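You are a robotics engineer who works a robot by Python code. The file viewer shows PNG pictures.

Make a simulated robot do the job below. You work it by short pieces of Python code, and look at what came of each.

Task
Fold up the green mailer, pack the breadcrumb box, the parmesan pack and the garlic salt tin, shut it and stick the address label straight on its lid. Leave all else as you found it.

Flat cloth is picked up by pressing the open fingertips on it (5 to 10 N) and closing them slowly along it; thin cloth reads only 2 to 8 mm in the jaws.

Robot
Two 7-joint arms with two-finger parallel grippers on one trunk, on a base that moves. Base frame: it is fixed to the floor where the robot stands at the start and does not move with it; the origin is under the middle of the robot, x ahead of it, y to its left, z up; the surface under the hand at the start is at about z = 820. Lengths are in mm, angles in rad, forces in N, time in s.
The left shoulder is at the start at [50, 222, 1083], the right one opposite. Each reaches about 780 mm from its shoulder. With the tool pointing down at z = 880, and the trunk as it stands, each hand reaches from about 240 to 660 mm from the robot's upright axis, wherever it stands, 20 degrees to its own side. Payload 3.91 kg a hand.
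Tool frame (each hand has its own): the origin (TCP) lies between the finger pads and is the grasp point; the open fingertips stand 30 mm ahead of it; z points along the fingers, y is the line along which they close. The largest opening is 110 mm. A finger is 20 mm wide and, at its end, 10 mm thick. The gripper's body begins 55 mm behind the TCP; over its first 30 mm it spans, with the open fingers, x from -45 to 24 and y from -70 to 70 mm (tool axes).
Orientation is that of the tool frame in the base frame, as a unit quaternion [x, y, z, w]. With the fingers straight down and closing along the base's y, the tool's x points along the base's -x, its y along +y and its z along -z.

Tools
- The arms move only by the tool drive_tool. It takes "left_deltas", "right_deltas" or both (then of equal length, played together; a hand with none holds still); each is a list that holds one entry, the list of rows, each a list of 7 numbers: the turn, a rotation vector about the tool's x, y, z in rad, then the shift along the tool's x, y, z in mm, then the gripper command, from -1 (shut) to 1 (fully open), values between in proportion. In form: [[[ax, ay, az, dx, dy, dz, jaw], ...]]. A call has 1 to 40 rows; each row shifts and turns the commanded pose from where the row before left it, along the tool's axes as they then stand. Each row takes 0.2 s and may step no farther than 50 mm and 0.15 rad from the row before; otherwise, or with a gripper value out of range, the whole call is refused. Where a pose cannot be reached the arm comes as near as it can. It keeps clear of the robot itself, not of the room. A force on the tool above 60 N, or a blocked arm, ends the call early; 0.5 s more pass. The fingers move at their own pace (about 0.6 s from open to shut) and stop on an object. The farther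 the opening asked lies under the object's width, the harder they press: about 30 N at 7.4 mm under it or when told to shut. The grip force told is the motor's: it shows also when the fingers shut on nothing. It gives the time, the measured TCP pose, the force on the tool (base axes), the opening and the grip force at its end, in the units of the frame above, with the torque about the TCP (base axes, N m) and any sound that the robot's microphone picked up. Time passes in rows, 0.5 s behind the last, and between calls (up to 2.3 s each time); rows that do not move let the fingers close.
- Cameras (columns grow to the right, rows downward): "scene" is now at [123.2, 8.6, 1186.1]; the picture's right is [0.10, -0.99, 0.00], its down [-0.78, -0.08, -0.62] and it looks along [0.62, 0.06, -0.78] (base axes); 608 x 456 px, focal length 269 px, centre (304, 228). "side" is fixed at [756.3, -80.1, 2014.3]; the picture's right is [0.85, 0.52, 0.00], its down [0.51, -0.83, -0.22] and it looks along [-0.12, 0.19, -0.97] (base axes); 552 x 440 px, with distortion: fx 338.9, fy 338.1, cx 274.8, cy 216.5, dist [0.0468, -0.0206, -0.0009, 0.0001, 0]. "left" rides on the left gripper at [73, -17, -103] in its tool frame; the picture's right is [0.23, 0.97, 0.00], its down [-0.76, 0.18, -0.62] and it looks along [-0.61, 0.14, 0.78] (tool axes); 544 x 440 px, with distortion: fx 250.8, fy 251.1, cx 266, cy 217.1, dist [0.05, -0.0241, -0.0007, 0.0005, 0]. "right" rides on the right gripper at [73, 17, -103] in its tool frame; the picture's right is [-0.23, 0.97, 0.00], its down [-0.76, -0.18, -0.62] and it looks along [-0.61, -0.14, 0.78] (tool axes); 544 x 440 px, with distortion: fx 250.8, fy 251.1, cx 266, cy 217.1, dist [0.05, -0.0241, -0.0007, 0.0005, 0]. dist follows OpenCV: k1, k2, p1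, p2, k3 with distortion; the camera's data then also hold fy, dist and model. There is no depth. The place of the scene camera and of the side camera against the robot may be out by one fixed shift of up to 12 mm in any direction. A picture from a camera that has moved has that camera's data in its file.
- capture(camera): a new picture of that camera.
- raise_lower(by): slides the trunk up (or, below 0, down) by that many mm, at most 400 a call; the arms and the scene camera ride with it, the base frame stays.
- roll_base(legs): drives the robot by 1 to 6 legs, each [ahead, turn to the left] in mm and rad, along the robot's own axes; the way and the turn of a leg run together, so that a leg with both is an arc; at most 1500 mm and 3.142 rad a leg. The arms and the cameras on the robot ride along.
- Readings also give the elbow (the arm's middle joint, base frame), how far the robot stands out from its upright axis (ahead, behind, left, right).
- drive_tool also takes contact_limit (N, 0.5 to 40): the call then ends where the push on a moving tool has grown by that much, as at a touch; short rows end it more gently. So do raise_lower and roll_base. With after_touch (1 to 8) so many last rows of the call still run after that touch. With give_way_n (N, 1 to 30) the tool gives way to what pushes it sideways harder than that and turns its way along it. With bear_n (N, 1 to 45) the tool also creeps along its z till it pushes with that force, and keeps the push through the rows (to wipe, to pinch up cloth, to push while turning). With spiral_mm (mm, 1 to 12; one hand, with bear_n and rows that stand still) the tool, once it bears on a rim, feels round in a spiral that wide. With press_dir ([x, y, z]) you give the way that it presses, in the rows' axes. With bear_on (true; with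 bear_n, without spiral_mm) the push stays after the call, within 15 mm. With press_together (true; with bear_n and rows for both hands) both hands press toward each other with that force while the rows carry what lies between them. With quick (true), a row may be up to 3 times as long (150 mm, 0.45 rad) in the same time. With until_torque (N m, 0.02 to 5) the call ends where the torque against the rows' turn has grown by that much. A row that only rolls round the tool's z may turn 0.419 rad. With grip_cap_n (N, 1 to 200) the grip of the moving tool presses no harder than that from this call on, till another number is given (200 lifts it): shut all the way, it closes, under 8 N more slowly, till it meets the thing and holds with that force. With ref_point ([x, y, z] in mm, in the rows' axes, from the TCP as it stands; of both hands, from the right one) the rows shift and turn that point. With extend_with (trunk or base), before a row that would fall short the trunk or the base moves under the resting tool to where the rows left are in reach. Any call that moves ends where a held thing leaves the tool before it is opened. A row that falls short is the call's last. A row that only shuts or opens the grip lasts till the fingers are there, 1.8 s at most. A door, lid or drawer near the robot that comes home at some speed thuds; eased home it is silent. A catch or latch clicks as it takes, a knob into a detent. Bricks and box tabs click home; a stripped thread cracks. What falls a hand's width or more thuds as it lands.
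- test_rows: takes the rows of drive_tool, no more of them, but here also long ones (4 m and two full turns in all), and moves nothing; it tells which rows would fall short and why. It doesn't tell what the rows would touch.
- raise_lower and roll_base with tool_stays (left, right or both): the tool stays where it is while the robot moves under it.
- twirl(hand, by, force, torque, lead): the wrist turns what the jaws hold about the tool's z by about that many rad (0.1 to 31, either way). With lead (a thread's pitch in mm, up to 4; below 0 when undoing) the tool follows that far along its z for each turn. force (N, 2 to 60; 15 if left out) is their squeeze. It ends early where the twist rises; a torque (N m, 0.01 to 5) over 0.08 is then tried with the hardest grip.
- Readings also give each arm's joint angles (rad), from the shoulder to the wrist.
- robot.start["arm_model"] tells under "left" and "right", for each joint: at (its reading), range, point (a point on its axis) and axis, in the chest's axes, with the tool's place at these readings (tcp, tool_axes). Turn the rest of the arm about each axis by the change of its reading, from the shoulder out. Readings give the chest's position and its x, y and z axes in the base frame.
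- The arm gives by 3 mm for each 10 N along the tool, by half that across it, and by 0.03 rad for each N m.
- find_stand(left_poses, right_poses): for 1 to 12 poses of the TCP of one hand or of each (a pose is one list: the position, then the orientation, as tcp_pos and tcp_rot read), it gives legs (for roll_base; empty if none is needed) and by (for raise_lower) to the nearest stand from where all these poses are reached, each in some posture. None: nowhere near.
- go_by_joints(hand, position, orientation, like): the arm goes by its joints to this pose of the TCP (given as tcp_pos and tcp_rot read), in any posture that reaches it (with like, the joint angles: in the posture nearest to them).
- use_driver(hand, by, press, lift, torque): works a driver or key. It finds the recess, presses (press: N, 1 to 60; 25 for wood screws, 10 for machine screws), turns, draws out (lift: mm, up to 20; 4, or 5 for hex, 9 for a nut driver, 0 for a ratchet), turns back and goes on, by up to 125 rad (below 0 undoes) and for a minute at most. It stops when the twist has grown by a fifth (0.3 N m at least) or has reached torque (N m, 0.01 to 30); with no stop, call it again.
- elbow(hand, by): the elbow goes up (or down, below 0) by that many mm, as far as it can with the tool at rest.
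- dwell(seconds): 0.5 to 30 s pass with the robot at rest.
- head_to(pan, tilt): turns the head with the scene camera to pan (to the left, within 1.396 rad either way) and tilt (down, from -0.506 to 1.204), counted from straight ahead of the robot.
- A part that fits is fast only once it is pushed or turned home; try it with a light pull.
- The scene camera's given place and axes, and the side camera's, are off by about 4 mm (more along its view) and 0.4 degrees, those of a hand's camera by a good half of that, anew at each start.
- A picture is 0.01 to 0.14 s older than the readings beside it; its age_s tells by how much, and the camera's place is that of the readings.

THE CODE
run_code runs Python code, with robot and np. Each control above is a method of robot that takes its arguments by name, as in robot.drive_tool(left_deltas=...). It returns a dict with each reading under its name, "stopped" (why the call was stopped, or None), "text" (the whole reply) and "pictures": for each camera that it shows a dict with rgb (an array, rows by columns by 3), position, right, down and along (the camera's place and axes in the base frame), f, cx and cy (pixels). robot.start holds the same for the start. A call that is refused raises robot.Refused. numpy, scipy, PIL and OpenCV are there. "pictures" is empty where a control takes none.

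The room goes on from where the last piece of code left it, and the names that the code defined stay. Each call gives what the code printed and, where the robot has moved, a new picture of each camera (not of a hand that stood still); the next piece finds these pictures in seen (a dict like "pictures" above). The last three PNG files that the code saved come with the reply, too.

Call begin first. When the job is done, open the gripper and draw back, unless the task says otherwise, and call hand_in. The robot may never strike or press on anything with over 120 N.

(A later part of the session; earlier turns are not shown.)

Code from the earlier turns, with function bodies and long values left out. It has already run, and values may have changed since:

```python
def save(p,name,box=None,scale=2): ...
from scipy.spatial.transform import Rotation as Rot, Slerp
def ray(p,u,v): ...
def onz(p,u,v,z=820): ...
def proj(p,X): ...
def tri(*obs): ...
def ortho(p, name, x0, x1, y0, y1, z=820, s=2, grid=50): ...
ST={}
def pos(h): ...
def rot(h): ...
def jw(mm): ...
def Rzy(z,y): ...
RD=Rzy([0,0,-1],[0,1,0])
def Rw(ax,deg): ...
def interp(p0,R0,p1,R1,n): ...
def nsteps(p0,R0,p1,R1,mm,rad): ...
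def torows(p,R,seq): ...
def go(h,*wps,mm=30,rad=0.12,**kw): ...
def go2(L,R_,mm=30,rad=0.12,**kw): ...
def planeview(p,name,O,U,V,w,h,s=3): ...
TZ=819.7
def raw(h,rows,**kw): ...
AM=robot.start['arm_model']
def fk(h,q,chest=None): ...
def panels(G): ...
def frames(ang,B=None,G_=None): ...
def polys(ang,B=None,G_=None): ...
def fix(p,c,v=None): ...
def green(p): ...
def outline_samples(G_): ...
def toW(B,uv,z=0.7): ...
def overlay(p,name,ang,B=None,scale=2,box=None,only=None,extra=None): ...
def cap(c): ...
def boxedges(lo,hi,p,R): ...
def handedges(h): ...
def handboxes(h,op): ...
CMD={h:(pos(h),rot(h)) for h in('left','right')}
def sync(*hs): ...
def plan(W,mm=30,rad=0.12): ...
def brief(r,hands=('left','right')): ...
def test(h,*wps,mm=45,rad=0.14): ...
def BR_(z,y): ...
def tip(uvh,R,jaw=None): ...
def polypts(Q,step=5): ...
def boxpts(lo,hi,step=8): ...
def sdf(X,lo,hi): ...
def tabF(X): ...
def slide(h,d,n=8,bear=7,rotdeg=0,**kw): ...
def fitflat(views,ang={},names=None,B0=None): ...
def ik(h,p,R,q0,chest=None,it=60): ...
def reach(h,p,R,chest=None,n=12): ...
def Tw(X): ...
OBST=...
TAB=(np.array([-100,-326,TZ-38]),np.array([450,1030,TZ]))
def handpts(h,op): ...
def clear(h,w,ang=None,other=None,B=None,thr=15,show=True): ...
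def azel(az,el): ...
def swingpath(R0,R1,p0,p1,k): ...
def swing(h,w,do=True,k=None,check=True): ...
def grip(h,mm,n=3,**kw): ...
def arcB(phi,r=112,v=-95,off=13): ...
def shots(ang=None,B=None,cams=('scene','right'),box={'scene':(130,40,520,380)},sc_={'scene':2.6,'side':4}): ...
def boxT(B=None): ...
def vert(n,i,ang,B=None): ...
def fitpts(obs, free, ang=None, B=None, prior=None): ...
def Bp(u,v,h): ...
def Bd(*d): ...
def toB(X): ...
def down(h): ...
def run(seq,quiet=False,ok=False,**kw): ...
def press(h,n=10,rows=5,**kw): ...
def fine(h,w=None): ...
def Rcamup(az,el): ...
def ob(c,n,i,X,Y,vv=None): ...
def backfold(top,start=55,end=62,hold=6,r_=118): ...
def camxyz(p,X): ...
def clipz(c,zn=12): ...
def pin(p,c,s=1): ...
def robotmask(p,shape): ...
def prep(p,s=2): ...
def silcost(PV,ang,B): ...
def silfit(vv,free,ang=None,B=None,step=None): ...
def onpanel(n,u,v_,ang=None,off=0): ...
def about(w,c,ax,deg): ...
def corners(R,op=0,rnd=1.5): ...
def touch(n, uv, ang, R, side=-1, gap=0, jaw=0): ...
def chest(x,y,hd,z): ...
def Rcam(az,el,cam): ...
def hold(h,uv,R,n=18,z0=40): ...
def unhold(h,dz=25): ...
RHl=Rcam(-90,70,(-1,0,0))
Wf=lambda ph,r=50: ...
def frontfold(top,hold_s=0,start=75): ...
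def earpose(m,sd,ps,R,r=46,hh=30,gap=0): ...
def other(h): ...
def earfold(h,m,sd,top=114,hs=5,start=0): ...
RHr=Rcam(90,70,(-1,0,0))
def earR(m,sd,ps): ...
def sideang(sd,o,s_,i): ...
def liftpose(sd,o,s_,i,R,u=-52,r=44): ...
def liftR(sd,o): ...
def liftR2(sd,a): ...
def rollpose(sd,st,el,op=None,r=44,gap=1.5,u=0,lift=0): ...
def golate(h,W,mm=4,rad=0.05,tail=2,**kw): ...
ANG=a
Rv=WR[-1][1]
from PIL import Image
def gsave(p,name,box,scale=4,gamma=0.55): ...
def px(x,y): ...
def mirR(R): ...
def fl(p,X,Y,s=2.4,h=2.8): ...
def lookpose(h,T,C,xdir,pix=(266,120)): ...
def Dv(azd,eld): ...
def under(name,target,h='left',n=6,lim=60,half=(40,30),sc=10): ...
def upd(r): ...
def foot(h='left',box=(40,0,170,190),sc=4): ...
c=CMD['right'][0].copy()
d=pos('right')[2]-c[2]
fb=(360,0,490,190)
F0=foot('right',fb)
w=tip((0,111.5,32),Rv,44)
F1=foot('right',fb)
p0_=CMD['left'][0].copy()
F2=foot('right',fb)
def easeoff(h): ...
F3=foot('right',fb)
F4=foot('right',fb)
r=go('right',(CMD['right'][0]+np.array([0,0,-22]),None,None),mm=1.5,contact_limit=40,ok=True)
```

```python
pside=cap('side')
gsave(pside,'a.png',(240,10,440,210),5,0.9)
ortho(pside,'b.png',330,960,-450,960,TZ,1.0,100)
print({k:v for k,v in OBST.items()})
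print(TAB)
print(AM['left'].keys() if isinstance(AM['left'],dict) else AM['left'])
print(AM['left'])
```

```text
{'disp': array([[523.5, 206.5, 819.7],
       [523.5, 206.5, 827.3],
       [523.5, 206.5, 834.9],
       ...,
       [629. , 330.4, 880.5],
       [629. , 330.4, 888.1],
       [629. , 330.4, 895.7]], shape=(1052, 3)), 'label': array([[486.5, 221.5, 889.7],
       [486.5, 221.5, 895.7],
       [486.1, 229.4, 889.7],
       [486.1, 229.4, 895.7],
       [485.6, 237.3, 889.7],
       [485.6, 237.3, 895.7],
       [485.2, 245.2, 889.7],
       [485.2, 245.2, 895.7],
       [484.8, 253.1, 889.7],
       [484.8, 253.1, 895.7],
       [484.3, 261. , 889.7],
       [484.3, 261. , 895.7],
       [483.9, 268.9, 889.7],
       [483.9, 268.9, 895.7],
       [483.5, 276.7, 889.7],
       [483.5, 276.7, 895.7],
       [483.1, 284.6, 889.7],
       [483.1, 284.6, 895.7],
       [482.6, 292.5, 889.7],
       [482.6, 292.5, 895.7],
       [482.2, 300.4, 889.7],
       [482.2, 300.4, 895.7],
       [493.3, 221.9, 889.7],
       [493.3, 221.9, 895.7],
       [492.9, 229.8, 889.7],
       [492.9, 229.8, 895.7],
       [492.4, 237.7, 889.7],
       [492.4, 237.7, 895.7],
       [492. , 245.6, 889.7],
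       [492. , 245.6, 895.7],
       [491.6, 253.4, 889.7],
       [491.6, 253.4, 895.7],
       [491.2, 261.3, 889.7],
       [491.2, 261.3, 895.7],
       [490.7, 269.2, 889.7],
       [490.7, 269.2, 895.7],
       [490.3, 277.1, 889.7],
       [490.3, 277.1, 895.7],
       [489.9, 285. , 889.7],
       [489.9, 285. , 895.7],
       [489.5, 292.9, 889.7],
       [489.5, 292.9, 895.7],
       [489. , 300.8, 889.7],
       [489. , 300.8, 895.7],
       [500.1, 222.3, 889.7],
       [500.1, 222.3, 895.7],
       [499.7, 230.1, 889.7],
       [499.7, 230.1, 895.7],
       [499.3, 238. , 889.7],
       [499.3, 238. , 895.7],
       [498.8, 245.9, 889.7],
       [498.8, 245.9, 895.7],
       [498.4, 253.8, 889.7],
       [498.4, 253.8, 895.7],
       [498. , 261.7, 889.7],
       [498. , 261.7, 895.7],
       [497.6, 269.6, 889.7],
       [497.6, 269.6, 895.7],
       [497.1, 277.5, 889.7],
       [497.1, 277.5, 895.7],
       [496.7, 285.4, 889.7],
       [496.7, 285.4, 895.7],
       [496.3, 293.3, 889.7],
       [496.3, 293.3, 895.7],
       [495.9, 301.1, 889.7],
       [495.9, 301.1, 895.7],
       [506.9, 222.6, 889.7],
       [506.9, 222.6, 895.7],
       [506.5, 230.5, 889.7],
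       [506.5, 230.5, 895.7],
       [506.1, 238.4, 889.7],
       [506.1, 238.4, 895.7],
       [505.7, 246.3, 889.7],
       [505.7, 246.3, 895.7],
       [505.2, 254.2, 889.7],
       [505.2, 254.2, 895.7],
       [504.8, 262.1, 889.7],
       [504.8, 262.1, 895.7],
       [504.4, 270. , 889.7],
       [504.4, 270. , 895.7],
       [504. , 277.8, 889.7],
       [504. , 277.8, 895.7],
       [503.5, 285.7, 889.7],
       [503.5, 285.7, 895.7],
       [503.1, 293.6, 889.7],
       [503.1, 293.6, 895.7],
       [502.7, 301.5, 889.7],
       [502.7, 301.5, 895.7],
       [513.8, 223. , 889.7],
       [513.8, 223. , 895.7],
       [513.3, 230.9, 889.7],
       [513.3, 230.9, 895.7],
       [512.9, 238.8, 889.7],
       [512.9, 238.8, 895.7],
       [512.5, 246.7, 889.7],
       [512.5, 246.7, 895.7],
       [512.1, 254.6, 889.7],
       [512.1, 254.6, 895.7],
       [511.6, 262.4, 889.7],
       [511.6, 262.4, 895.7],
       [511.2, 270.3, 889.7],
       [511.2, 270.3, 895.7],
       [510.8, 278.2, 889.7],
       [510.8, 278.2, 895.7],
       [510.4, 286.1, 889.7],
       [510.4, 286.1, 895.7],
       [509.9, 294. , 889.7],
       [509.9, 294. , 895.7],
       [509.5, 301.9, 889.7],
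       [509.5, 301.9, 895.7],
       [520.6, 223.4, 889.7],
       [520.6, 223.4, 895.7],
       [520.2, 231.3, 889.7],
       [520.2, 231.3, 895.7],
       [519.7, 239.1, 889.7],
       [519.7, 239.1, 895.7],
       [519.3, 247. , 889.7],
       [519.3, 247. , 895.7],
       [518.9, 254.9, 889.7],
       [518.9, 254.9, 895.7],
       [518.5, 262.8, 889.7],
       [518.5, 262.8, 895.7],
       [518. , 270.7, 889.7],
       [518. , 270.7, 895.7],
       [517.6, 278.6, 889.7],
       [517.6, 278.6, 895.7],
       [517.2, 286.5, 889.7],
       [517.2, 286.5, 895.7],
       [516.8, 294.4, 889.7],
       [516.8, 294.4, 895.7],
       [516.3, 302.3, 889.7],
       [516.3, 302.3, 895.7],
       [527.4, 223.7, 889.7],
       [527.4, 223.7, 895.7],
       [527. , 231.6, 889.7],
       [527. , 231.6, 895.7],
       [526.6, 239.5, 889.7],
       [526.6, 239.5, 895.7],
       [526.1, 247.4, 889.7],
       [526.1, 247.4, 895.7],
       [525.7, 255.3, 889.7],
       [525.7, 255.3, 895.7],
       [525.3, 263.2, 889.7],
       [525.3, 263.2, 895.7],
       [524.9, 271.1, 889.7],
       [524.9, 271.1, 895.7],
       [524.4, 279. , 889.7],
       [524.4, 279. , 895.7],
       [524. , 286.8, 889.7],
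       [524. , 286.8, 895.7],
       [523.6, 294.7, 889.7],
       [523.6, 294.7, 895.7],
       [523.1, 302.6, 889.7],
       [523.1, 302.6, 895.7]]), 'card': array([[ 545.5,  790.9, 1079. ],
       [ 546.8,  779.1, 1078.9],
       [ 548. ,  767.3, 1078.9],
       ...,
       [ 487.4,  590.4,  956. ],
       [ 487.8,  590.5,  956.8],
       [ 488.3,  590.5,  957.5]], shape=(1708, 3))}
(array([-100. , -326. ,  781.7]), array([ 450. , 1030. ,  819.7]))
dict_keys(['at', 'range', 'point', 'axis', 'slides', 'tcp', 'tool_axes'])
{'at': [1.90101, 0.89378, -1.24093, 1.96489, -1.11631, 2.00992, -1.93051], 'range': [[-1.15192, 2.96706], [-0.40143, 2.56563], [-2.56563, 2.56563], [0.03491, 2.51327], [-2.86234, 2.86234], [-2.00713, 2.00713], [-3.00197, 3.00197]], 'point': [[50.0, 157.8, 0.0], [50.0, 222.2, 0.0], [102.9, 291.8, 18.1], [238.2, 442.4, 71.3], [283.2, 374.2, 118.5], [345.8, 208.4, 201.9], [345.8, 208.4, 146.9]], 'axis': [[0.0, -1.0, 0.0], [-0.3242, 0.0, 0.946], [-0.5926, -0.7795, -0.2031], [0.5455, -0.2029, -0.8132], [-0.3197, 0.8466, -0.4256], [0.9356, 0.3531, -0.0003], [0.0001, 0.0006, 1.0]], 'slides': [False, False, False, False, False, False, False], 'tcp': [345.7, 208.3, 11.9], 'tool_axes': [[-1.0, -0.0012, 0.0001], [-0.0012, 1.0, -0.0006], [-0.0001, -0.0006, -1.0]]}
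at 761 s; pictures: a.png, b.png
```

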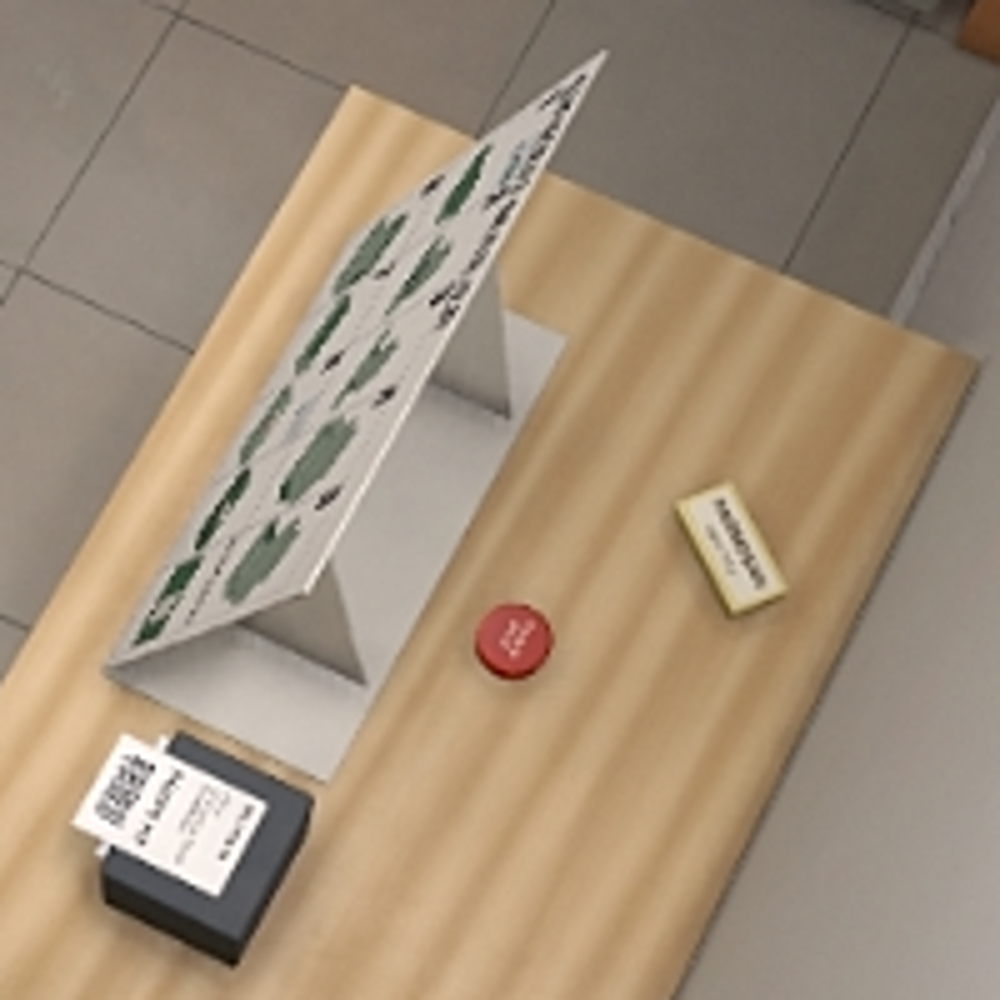

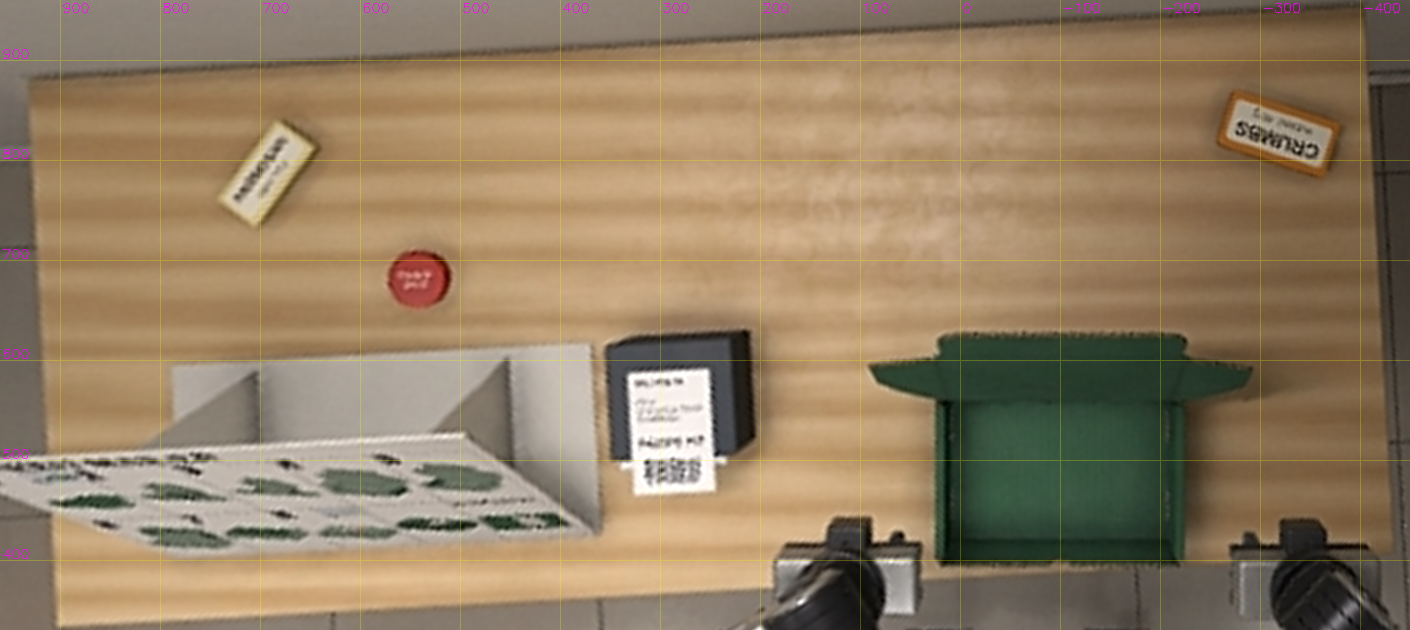

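```python
print(robot.find_stand(right_poses=[[827,-317,855]+Rot.from_matrix(RD).as_quat().tolist()])['text'] if np.shape(RD)==(3,3) else RD)
print(RD)
Tb=np.array([20,-62,700.])
for Cc,xd in [(np.array([400,-420,1020.]),np.array([0.3,-0.5,0.8])),(np.array([380,-450,1000.]),np.array([0.6,-0.6,0.5])),(np.array([330,-480,1000.]),np.array([0.6,-0.6,0.5]))]:
    w=lookpose('right',Tb,Cc,xd,pix=(266,90))
    print(w[0].round(0),w[1].round(2).tolist(),reach('right',w[0],w[1],chest(-17.6,-61.6,0,1070),n=6)[:3])
```

```text
legs: [[0.0, -0.321], [237.2, 0.0], [0.0, 0.845]]
by: 0.0
[[-1.  0.  0.]
 [ 0.  1.  0.]
 [ 0.  0. -1.]]
[ 353. -365.  915.] [[-0.47, 0.52, -0.71], [-0.06, 0.78, 0.62], [0.88, 0.34, -0.34]] (np.True_, 0.01, [1.7, 1.0, -2.0, 1.2, -0.4, 2.0, -2.5])
[ 279. -415.  932.] [[0.6, 0.66, -0.45], [0.63, -0.03, 0.78], [0.5, -0.75, -0.43]] (np.True_, 0.18, [1.9, 1.5, -2.1, 1.6, 2.6, -1.8, 2.2])
[ 227. -427.  948.] [[0.85, 0.4, -0.33], [0.48, -0.37, 0.79], [0.2, -0.84, -0.51]] (np.True_, 0.31, [0.6, 1.8, -0.8, 1.8, -0.5, 1.7, -0.7])
at 761 s; pictures: scene, side
```

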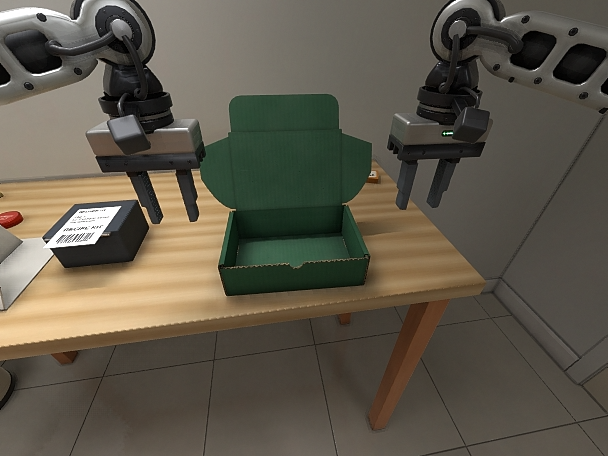

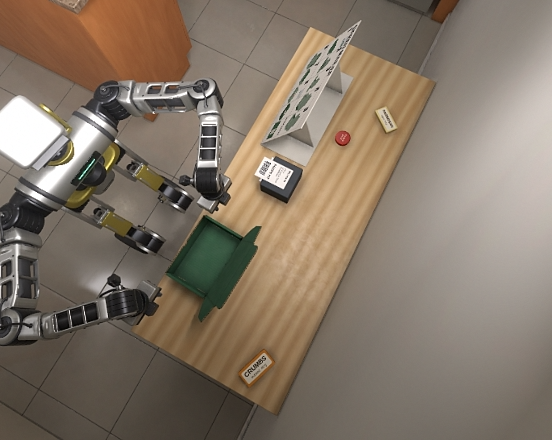

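```python
upd(robot.raise_lower(by=110)); sync()
print(ST['chest position'],pos('left'),pos('right'))
Tb=np.array([30,-120,780.])
best=None
for Cc,xd in [(np.array([400,-440,1150.]),np.array([0.6,-0.6,0.5])),(np.array([300,-520,1120.]),np.array([0.4,-0.8,0.4]))]:
    w=lookpose('right',Tb,Cc,xd,pix=(330,170))
    print(w[0].round(0),w[1].round(2).tolist(),reach('right',w[0],w[1],chest(-17.6,-61.6,0,1170),n=6)[:3])
    clear('right',w,ANG,thr=60)
    if best is None: best=w
swing('right',best)
pb1=cap('right'); pb2=cap('side')
gsave(pb1,'a.png',(0,0,544,300),2.2,0.6); gsave(pb2,'b.png',(0,80,240,320),4.5,0.8)
```

```text
[-17.9, -64.2, 1164.4] [ 455.5   69.6 1093.7] [ 457.2 -290.8 1094.3]
[ 351. -351. 1073.] [[0.38, -0.86, -0.35], [-0.88, -0.45, 0.17], [-0.3, 0.24, -0.92]] (np.True_, 0.3, [2.2, 1.0, -2.2, 1.8, -0.9, 1.7, 1.7])
   clr r [-156.1 -245.4  225.6] 
[ 275. -421. 1044.] [[0.08, -0.94, -0.34], [-0.95, -0.18, 0.26], [-0.31, 0.3, -0.9]] (np.True_, 0.19, [2.5, 1.5, -2.4, 1.9, -1.0, 1.8, 1.9])
   clr r [-232.4 -311.4  197.7] 
  swing right 0 -2.01 right hand would fall short: row 6, 7, 8, 9, 10, 11, 12, 13, 14, 15 (row 6: joint 6, 7 at its end (1 is at the shoulder); short by 6.0 mm and 0.105 rad; another posture of the arm reaches the last pose; with extend_with the robot 
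  R t 770.1 p [ 349.7 -350.2 1072.4] tipB [-157.4 -244.4  225. ] z [-0.35, 0.17, -0.92] F [-0.2  0.   0. ] op 0.0 q [2.0, 1.1, -1.9, 1.8, -1.0, 1.8, 1.8]
at 770 s; pictures: scene, right, left, side, a.png, b.png
```

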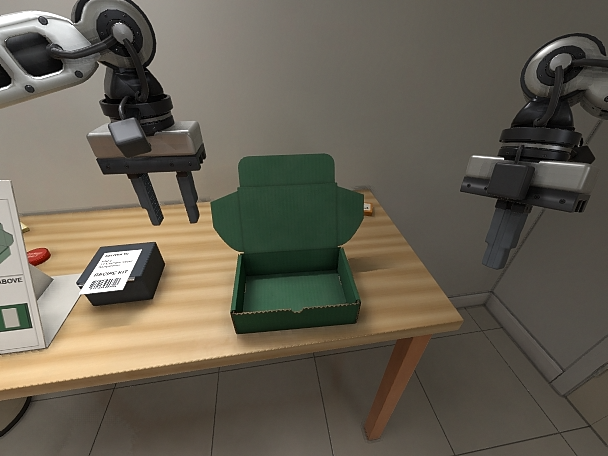

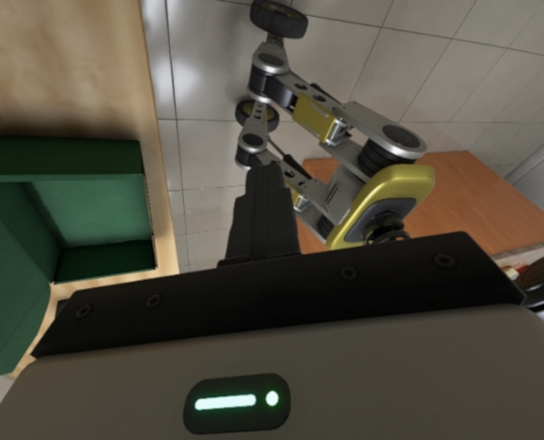

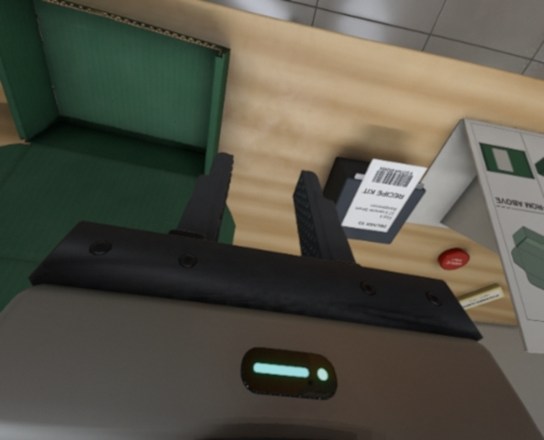

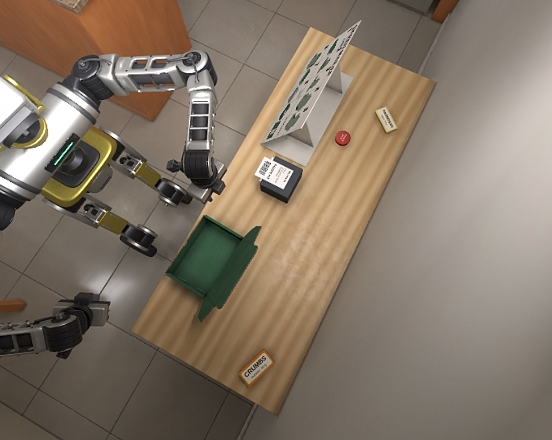

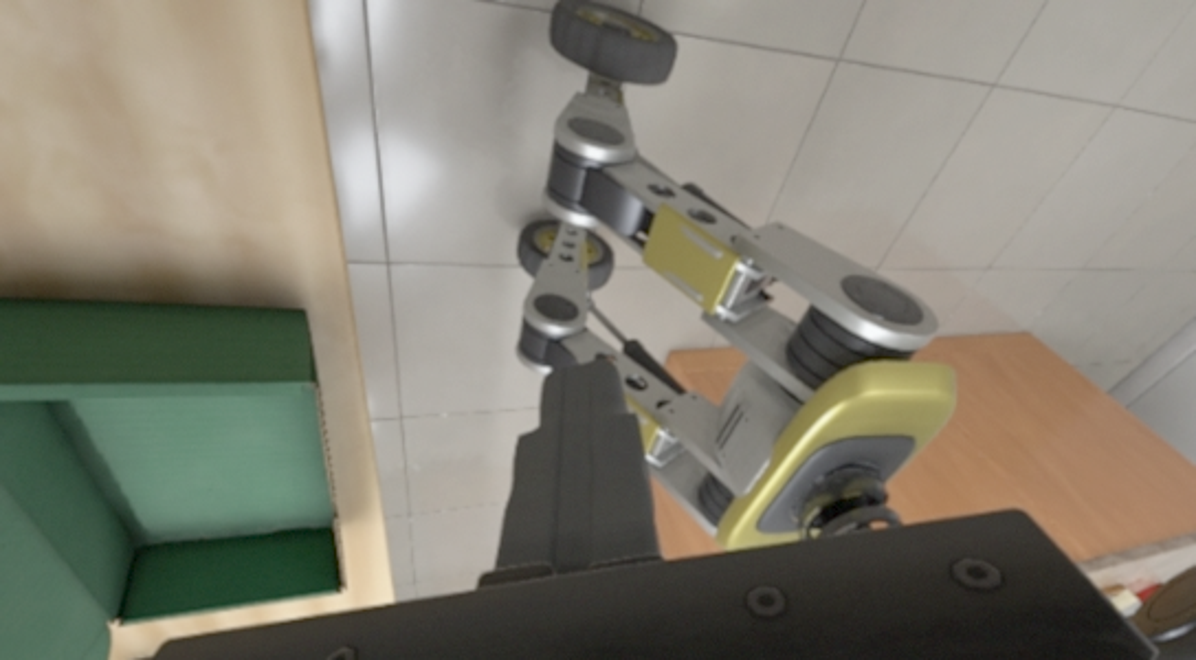

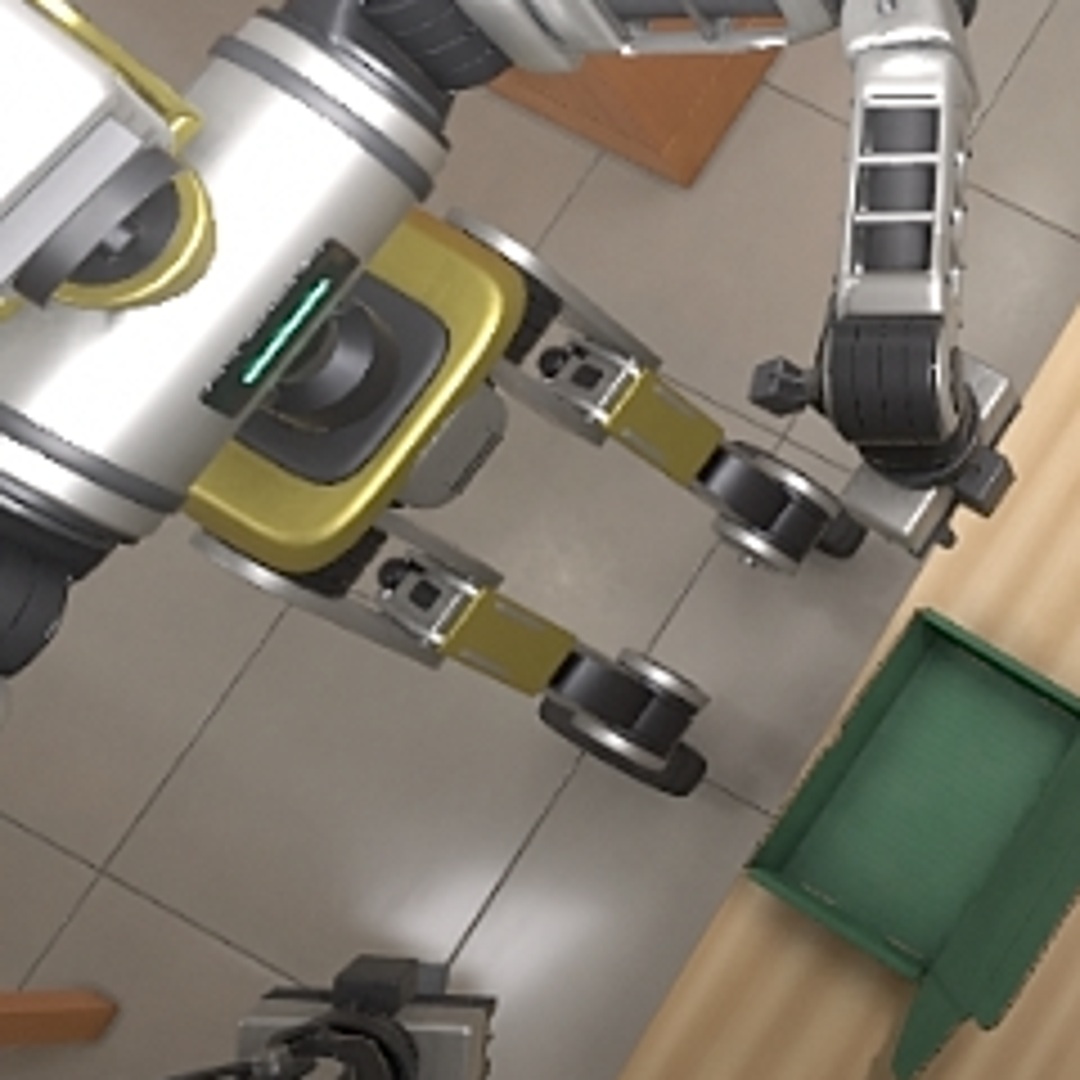

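```python
bx=np.array(ST['robot x, y, heading'][:2]+[0])
for n,(a,b) in {'thigh plate corner':((775,225),(440,662)),'pelvis corner':((865,365),(310,570)),'knee':((595,132),(610,742)),'hip':((882,297),(245,577)),'cover low':((660,207),(535,695)),'cover top':((735,258),(445,650)),'wheel':((612,45),(625,760))}.items():
    X=tri((pb1,a[0]/2.2,a[1]/2.2),(pb2,b[0]/4.5,80+b[1]/4.5))
    X0=X[0] if isinstance(X,tuple) else X
    print(n,(np.array(X0)-bx).round(0),X[1] if isinstance(X,tuple) else '')
print(ST['stands out'])
# cabinet and others on the floor from the side camera
for n,(u,v) in {'cab corner':(153,121),'cab far':(190,40),'cab left':(0,30),'leg R':(25,305)}.items(): print(n,onz(pb2,u,v,0).round(0))
```

```text
thigh plate corner [  24. -171.  685.] [19.7, 19.7]
pelvis corner [   5. -141.  864.] [9.7, 9.7]
knee [ 120. -163.  464.] [1.8, 1.8]
hip [ -66. -170.  798.] [4.0, 4.0]
cover low [  94. -150.  610.] [1.6, 1.6]
cover top [  50. -149.  705.] [2.4, 2.4]
wheel [  27. -195.  206.] [9.1, 9.1]
[526.0, 293.0, 421.0, 545.0]
cab corner [-475.  447.    0.]
cab far [-605. 1070.    0.]
cab left [-1735.   464.     0.]
leg R [-422. -858.    0.]
at 770 s; pictures: none, as the robot has not moved
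```

```python
def Ryaw(camyaw,tilt=0):
    "tool down, camera toward world yaw camyaw (deg)"
    x=np.array([np.cos(np.radians(camyaw)),np.sin(np.radians(camyaw)),0]); z=np.array([0,0,-1.])
    return np.column_stack([x,np.cross(z,x),z])
def base(): return np.array(ST['robot x, y, heading'])
def Rb3(hd): return Rot.from_rotvec([0,0,hd]).as_matrix()
def toW3(p,b=None):
    b=base() if b is None else b
    return Rb3(b[2])@np.array(p,float)+np.array([b[0],b[1],0])
def roll(legs,**kw):
    r=robot.roll_base(legs=legs,**kw); upd(r); sync()
    print('base',r['robot x, y, heading'],'stopped',r['stopped'],'L',pos('left').round(0),'R',pos('right').round(0),'out',r['stands out'])
    return r
go('left',(np.array([310,200,1080.]),Rv,40))
swing('right',(np.array([480,-430,1060.]),Ryaw(73),90))
r=roll([[166,0]],tool_stays='right')
```

```text
L t 771.9 p [ 309.9  198.  1082. ] tipB [-183.   298.8  232.3] z [0.0, -0.0, -1.0] F [ 0.5  0.6 -0.5] op 40.1 q [1.7, 1.2, -1.4, 2.2, -1.3, 1.8, -2.1]
   off target left [-0.1 -2.   2. ] deg 0.1
  R t 775.9 p [ 481.6 -429.3 1060. ] tipB [ -15.6 -329.4  210.3] z [0.0, 0.01, -1.0] F [-0.6  0.6 -0.8] op 90.5 q [1.8, 1.0, -1.7, 1.4, -1.4, 1.7, -0.9]
base [145.5, -64.3, 0.007] stopped None L [ 475.  202. 1081.] R [ 479. -429. 1060.] out [392.0, 293.0, 555.0, 579.0]
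at 780 s; pictures: scene, right, left, side
```

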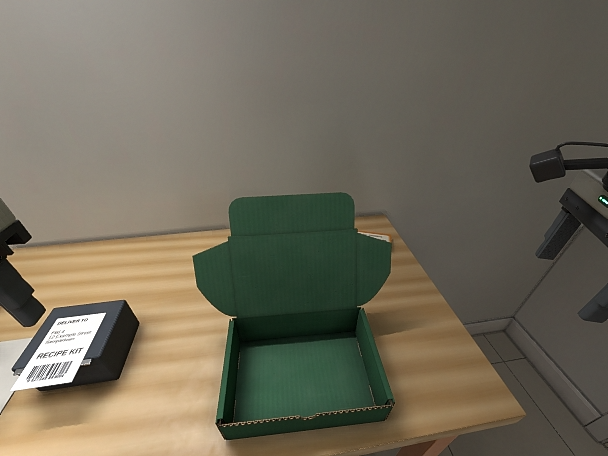

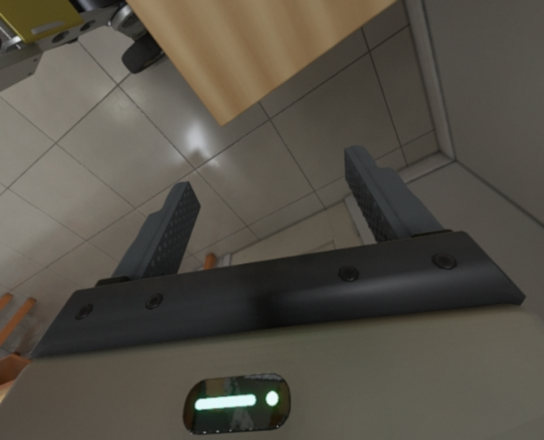

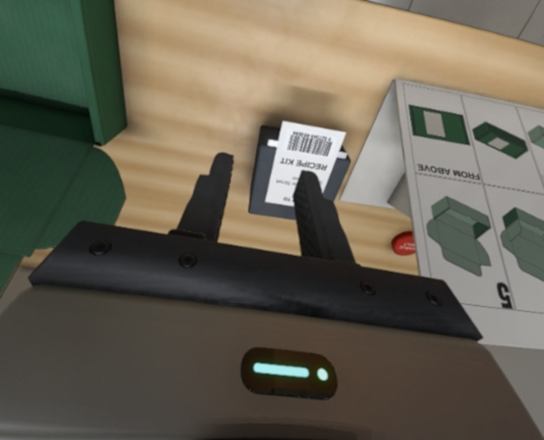

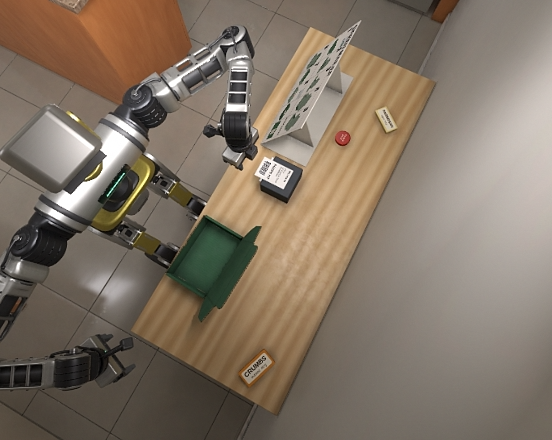

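```python
go('right',(np.array([570,-440,1060.]),Ryaw(73),90),quiet=True)
r=roll([[0,0.78]],tool_stays='right')
def armpts(h):
    "shoulder, elbow, wrist in world"
    c=np.array(ST['chest position']); A=np.array(ST['chest axes']).T
    sh=c+A@np.array([50,222.2*(1 if h=='left' else -1),0])
    return sh,np.array(ST[h+'_elbow']),pos(h)-190*rot(h)[:,2]
print([p.round(0) for p in armpts('right')])
W=[(np.array([720,-400,1040.]),Ryaw(73),90),(np.array([820,-345,980.]),Ryaw(73),90)]
for w in W: clear('right',w,ANG,thr=60)
t=test('right',*W,(np.array([827,-317,853.]),Ryaw(73),90))
if 'every row' in t['text']:
    go('right',*W); print([p.round(0) for p in armpts('right')])
    pc1=cap('right'); pcs=cap('side')
    gsave(pc1,'a.png',(100,0,444,260),3,0.8)
```

```text
base [147.0, -65.0, 0.779] stopped None L [ 198.  356. 1081.] R [ 569. -443. 1061.] out [377.0, 293.0, 556.0, 628.0]
[array([ 338., -185., 1170.]), array([ 314., -479., 1128.]), array([ 570., -444., 1251.])]
   clr r [ 222.9 -302.   190.3] 
   clr r [ 323.3 -247.7  130.3] 
test right 10 : every row is in reach
  R t 790.7 p [ 819.  -342.7  979.5] tipB [ 322.3 -245.3  129.8] z [0.0, 0.0, -1.0] F [ 0.1  0.2 -0.2] op 90.5 q [1.3, 1.7, -1.4, 1.2, -1.5, 1.5, -1.0]
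   off target right [-1.   2.3 -0.5] deg 0.1
[array([ 339., -185., 1168.]), array([ 538., -407., 1172.]), array([ 819., -343., 1169.])]
at 791 s; pictures: scene, right, left, side, a.png
```

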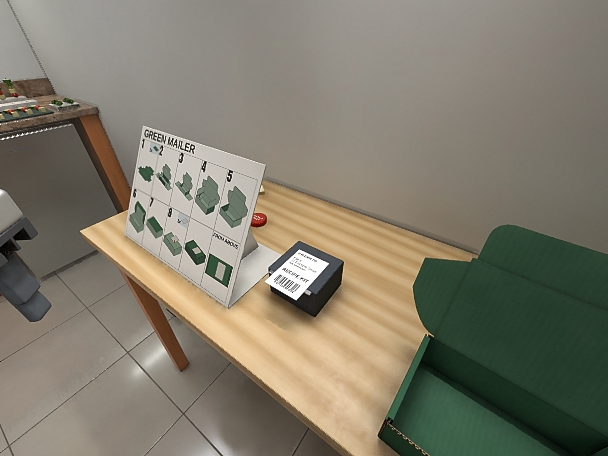

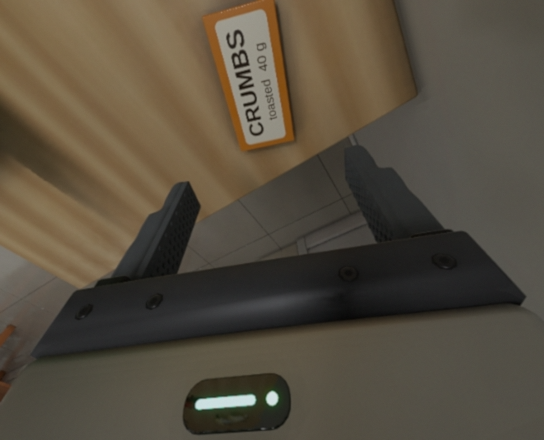

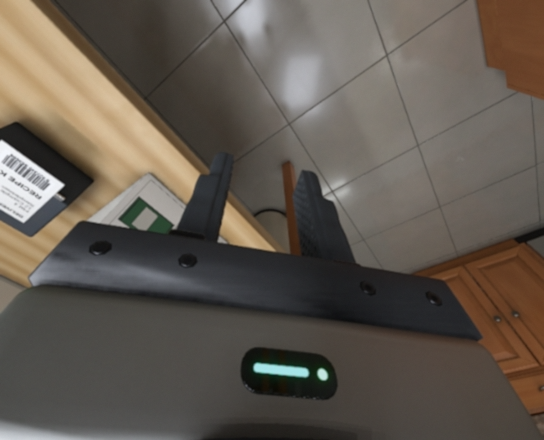

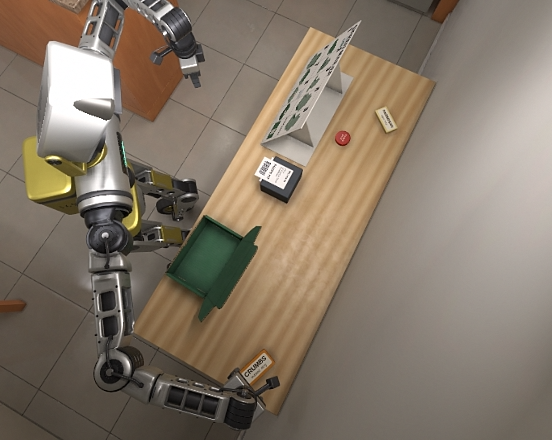

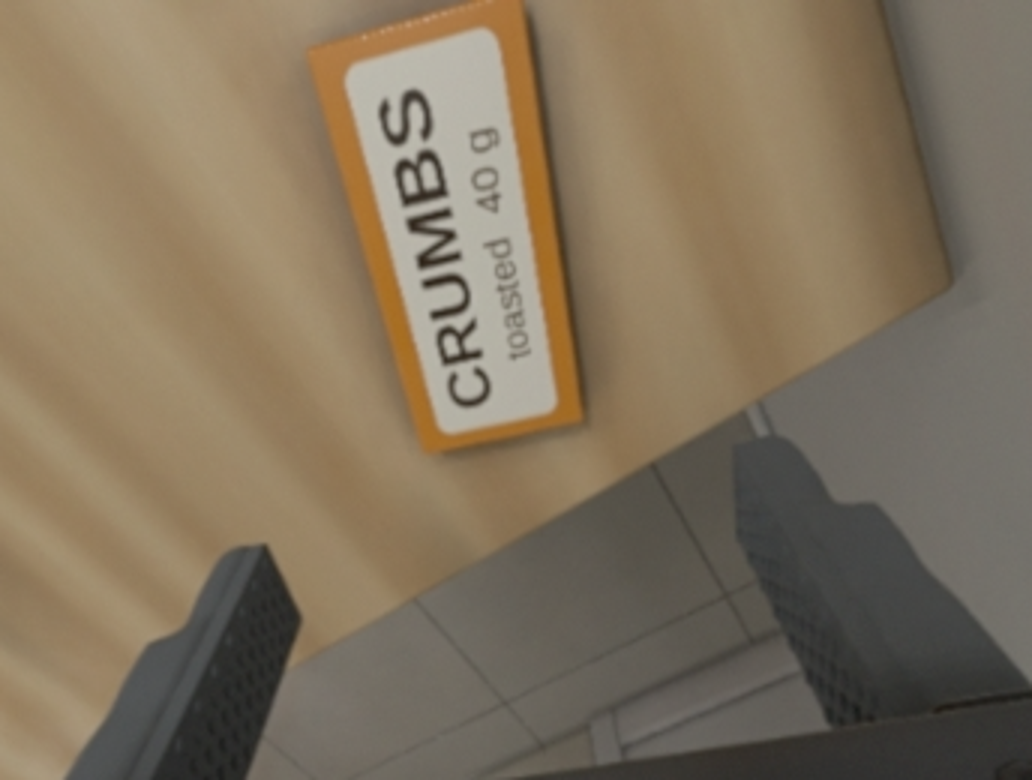

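```python
go('right',(np.array([832,-270,940.]),Ryaw(73),90))
pc2=cap('right')
gsave(pc2,'a.png',(100,0,444,260),3,0.8)
```

```text
R t 791.7 p [ 830.4 -268.3  938.5] tipB [ 334.4 -171.    88.8] z [0.01, 0.0, -1.0] F [0.7 0.2 0.3] op 90.5 q [1.3, 1.6, -1.4, 1.2, -1.5, 1.4, -0.8]
   off target right [-1.6  1.7 -1.5] deg 0.4
at 792 s; pictures: scene, right, side, a.png
```

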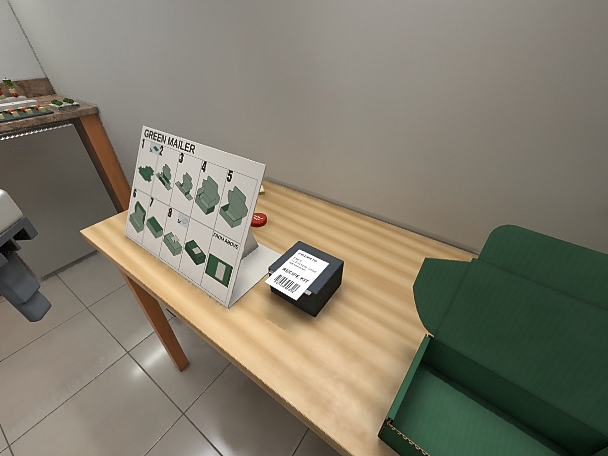

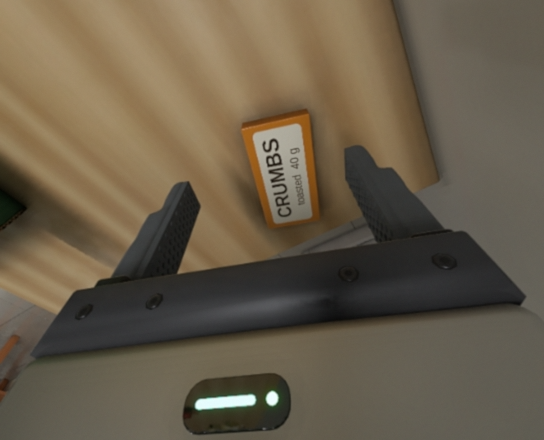

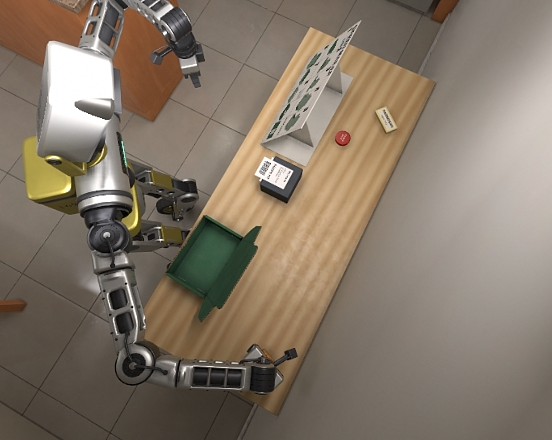

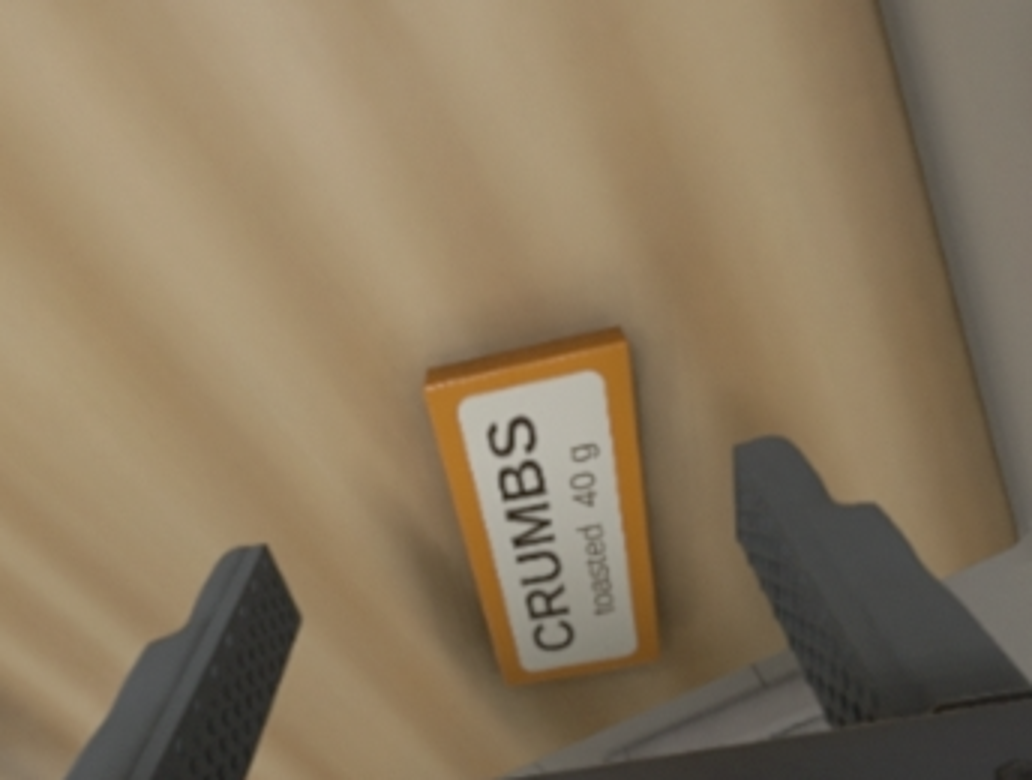

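```python
def c3(x,y,o=(100,0),s=3): return (o[0]+(x+.5)/s-.5,o[1]+(y+.5)/s-.5)
A1=[(307,50),(522,-8),(583,421),(425,452)]; A2=[(425,388),(626,338),(660,657),(509,685)]
Xs=[]
for a,b in zip(A1,A2):
    X=tri((pc1,*c3(*a)),(pc2,*c3(*b))); print(np.round(X[0],1),X[1]); Xs.append(X[0])
Xs=np.array(Xs); zt=Xs[:,2].mean()
Q=np.array([onz(pc2,*c3(*b),zt) for b in A2]); cen=Q.mean(0)
ax=(Q[0]+Q[1]-Q[2]-Q[3])/2; yaw=np.degrees(np.arctan2(ax[1],ax[0]))
print('top z',zt-TZ,'centre',cen.round(1),'len',np.linalg.norm(ax),'wid',np.linalg.norm((Q[1]+Q[2]-Q[0]-Q[3])/2),'yaw',yaw)
Rg_=Ryaw(yaw)
go('right',(np.array([cen[0],cen[1],TZ+30+55]),Rg_,80)); fine('right')
gsave(cap('right'),'a.png',(100,0,444,260),3,0.8)
```

```text
[ 815.7 -254.9  833.5] [0.7, 0.7]
[ 868.4 -272.7  827.1] [0.8, 0.8]
[ 833.9 -377.7  829.8] [0.5, 0.5]
[ 782.9 -357.9  835.1] [0.4, 0.4]
top z 11.663275154417533 centre [ 824.2 -315.9  831.4] len 110.49606843797031 wid 55.24574086583299 yaw 72.23704040678021
  R t 792.4 p [ 823.5 -314.9  904.3] tipB [ 327.  -217.6   54.6] z [0.0, 0.0, -1.0] F [-0.2 -0.4  0.2] op 80.6 q [1.2, 1.6, -1.5, 1.2, -1.4, 1.3, -0.9]
  R t 793.5 p [ 824.3 -316.2  905.3] tipB [ 327.8 -218.9   55.6] z [0.0, 0.0, -1.0] F [ 0.1 -0.4 -0.7] op 80.6 q [1.2, 1.6, -1.5, 1.2, -1.4, 1.3, -0.9]
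at 794 s; pictures: scene, right, side, a.png
```

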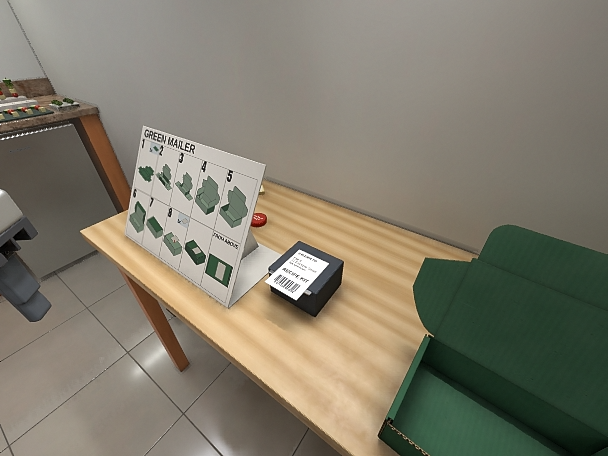

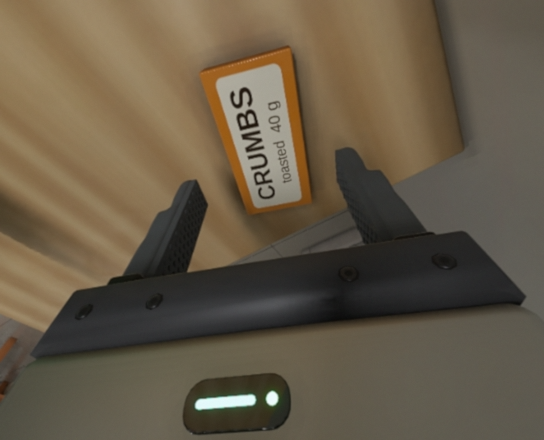

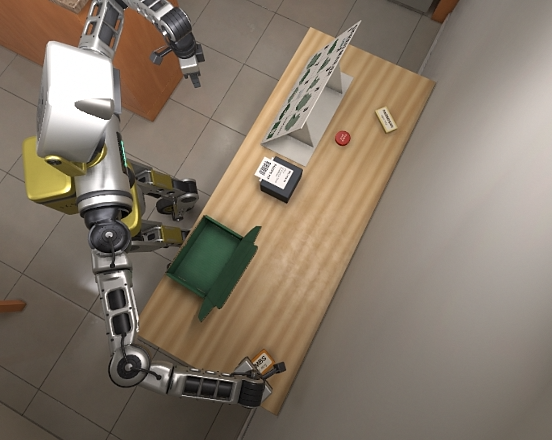

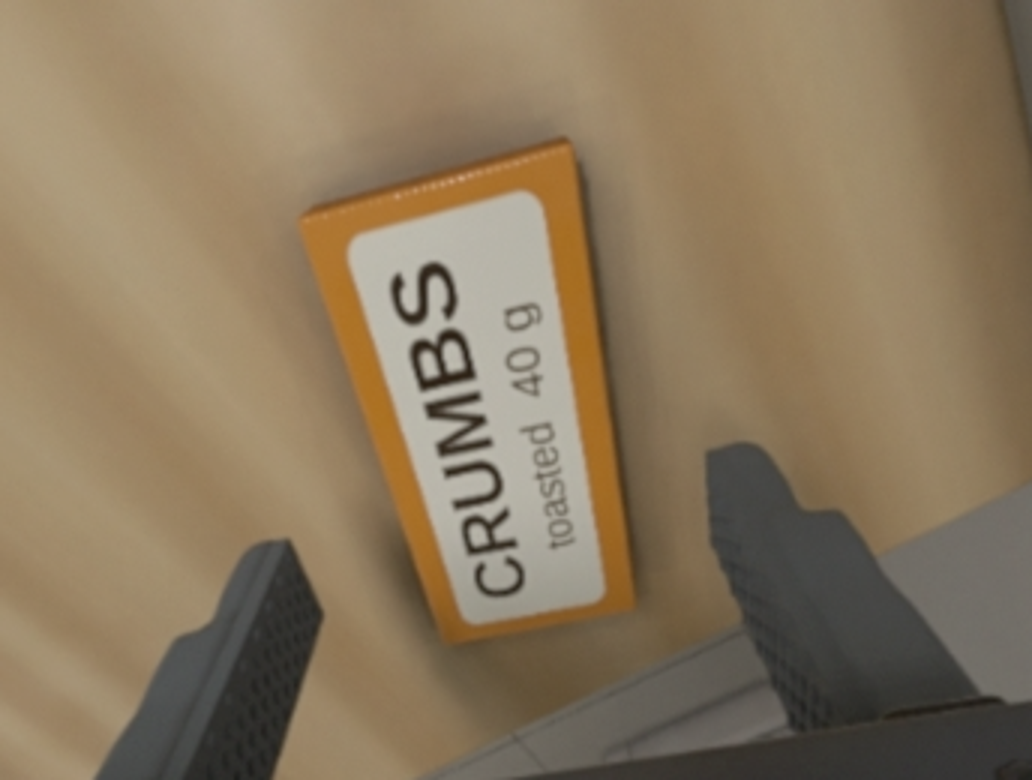

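```python
c=CMD['right'][0].copy()
r=go('right',(np.array([c[0],c[1],TZ+30+3.5]),None,None),contact_limit=5,ok=True)
r=grip('right',0,n=8,grip_cap_n=12)
zgrip=pos('right')[2]-TZ; print('zgrip',zgrip,r['right_opening'],r['right_finger_force'])
r=go('right',(CMD['right'][0]+np.array([0,0,60]),None,None),mm=15)
r=robot.dwell(seconds=1); upd(r); print(r['right_wrist_force'],r.get('right_mean force'))
pc3=cap('right')
gsave(pc3,'a.png',(100,0,444,260),3,0.8)
```

```text
R t 796.0 p [ 824.1 -316.6  853.6] tipB [ 327.6 -219.3    3.9] z [0.0, 0.0, -1.0] F [ 0.2 -0.1  0.4] op 80.6 q [1.1, 1.5, -1.6, 1.1, -1.4, 1.2, -0.9]
  R t 798.9 p [ 824.1 -316.6  853.5] tipB [ 327.6 -219.3    3.8] z [0.0, 0.0, -1.0] F [ 0.2  0.2 -0.3] op 55.1 q [1.1, 1.5, -1.6, 1.1, -1.4, 1.2, -0.9]
zgrip 33.799999999999955 55.1 10.1
  R t 800.1 p [ 825.  -316.   915.4] tipB [ 328.5 -218.7   65.7] z [0.0, 0.0, -1.0] F [-0.2 -0.1 -0.4] op 55.1 q [1.2, 1.6, -1.4, 1.2, -1.5, 1.3, -0.9]
[0.2, 0.0, -1.0] [0.09, -0.21, -0.53]
at 801 s; pictures: scene, right, side, a.png
```

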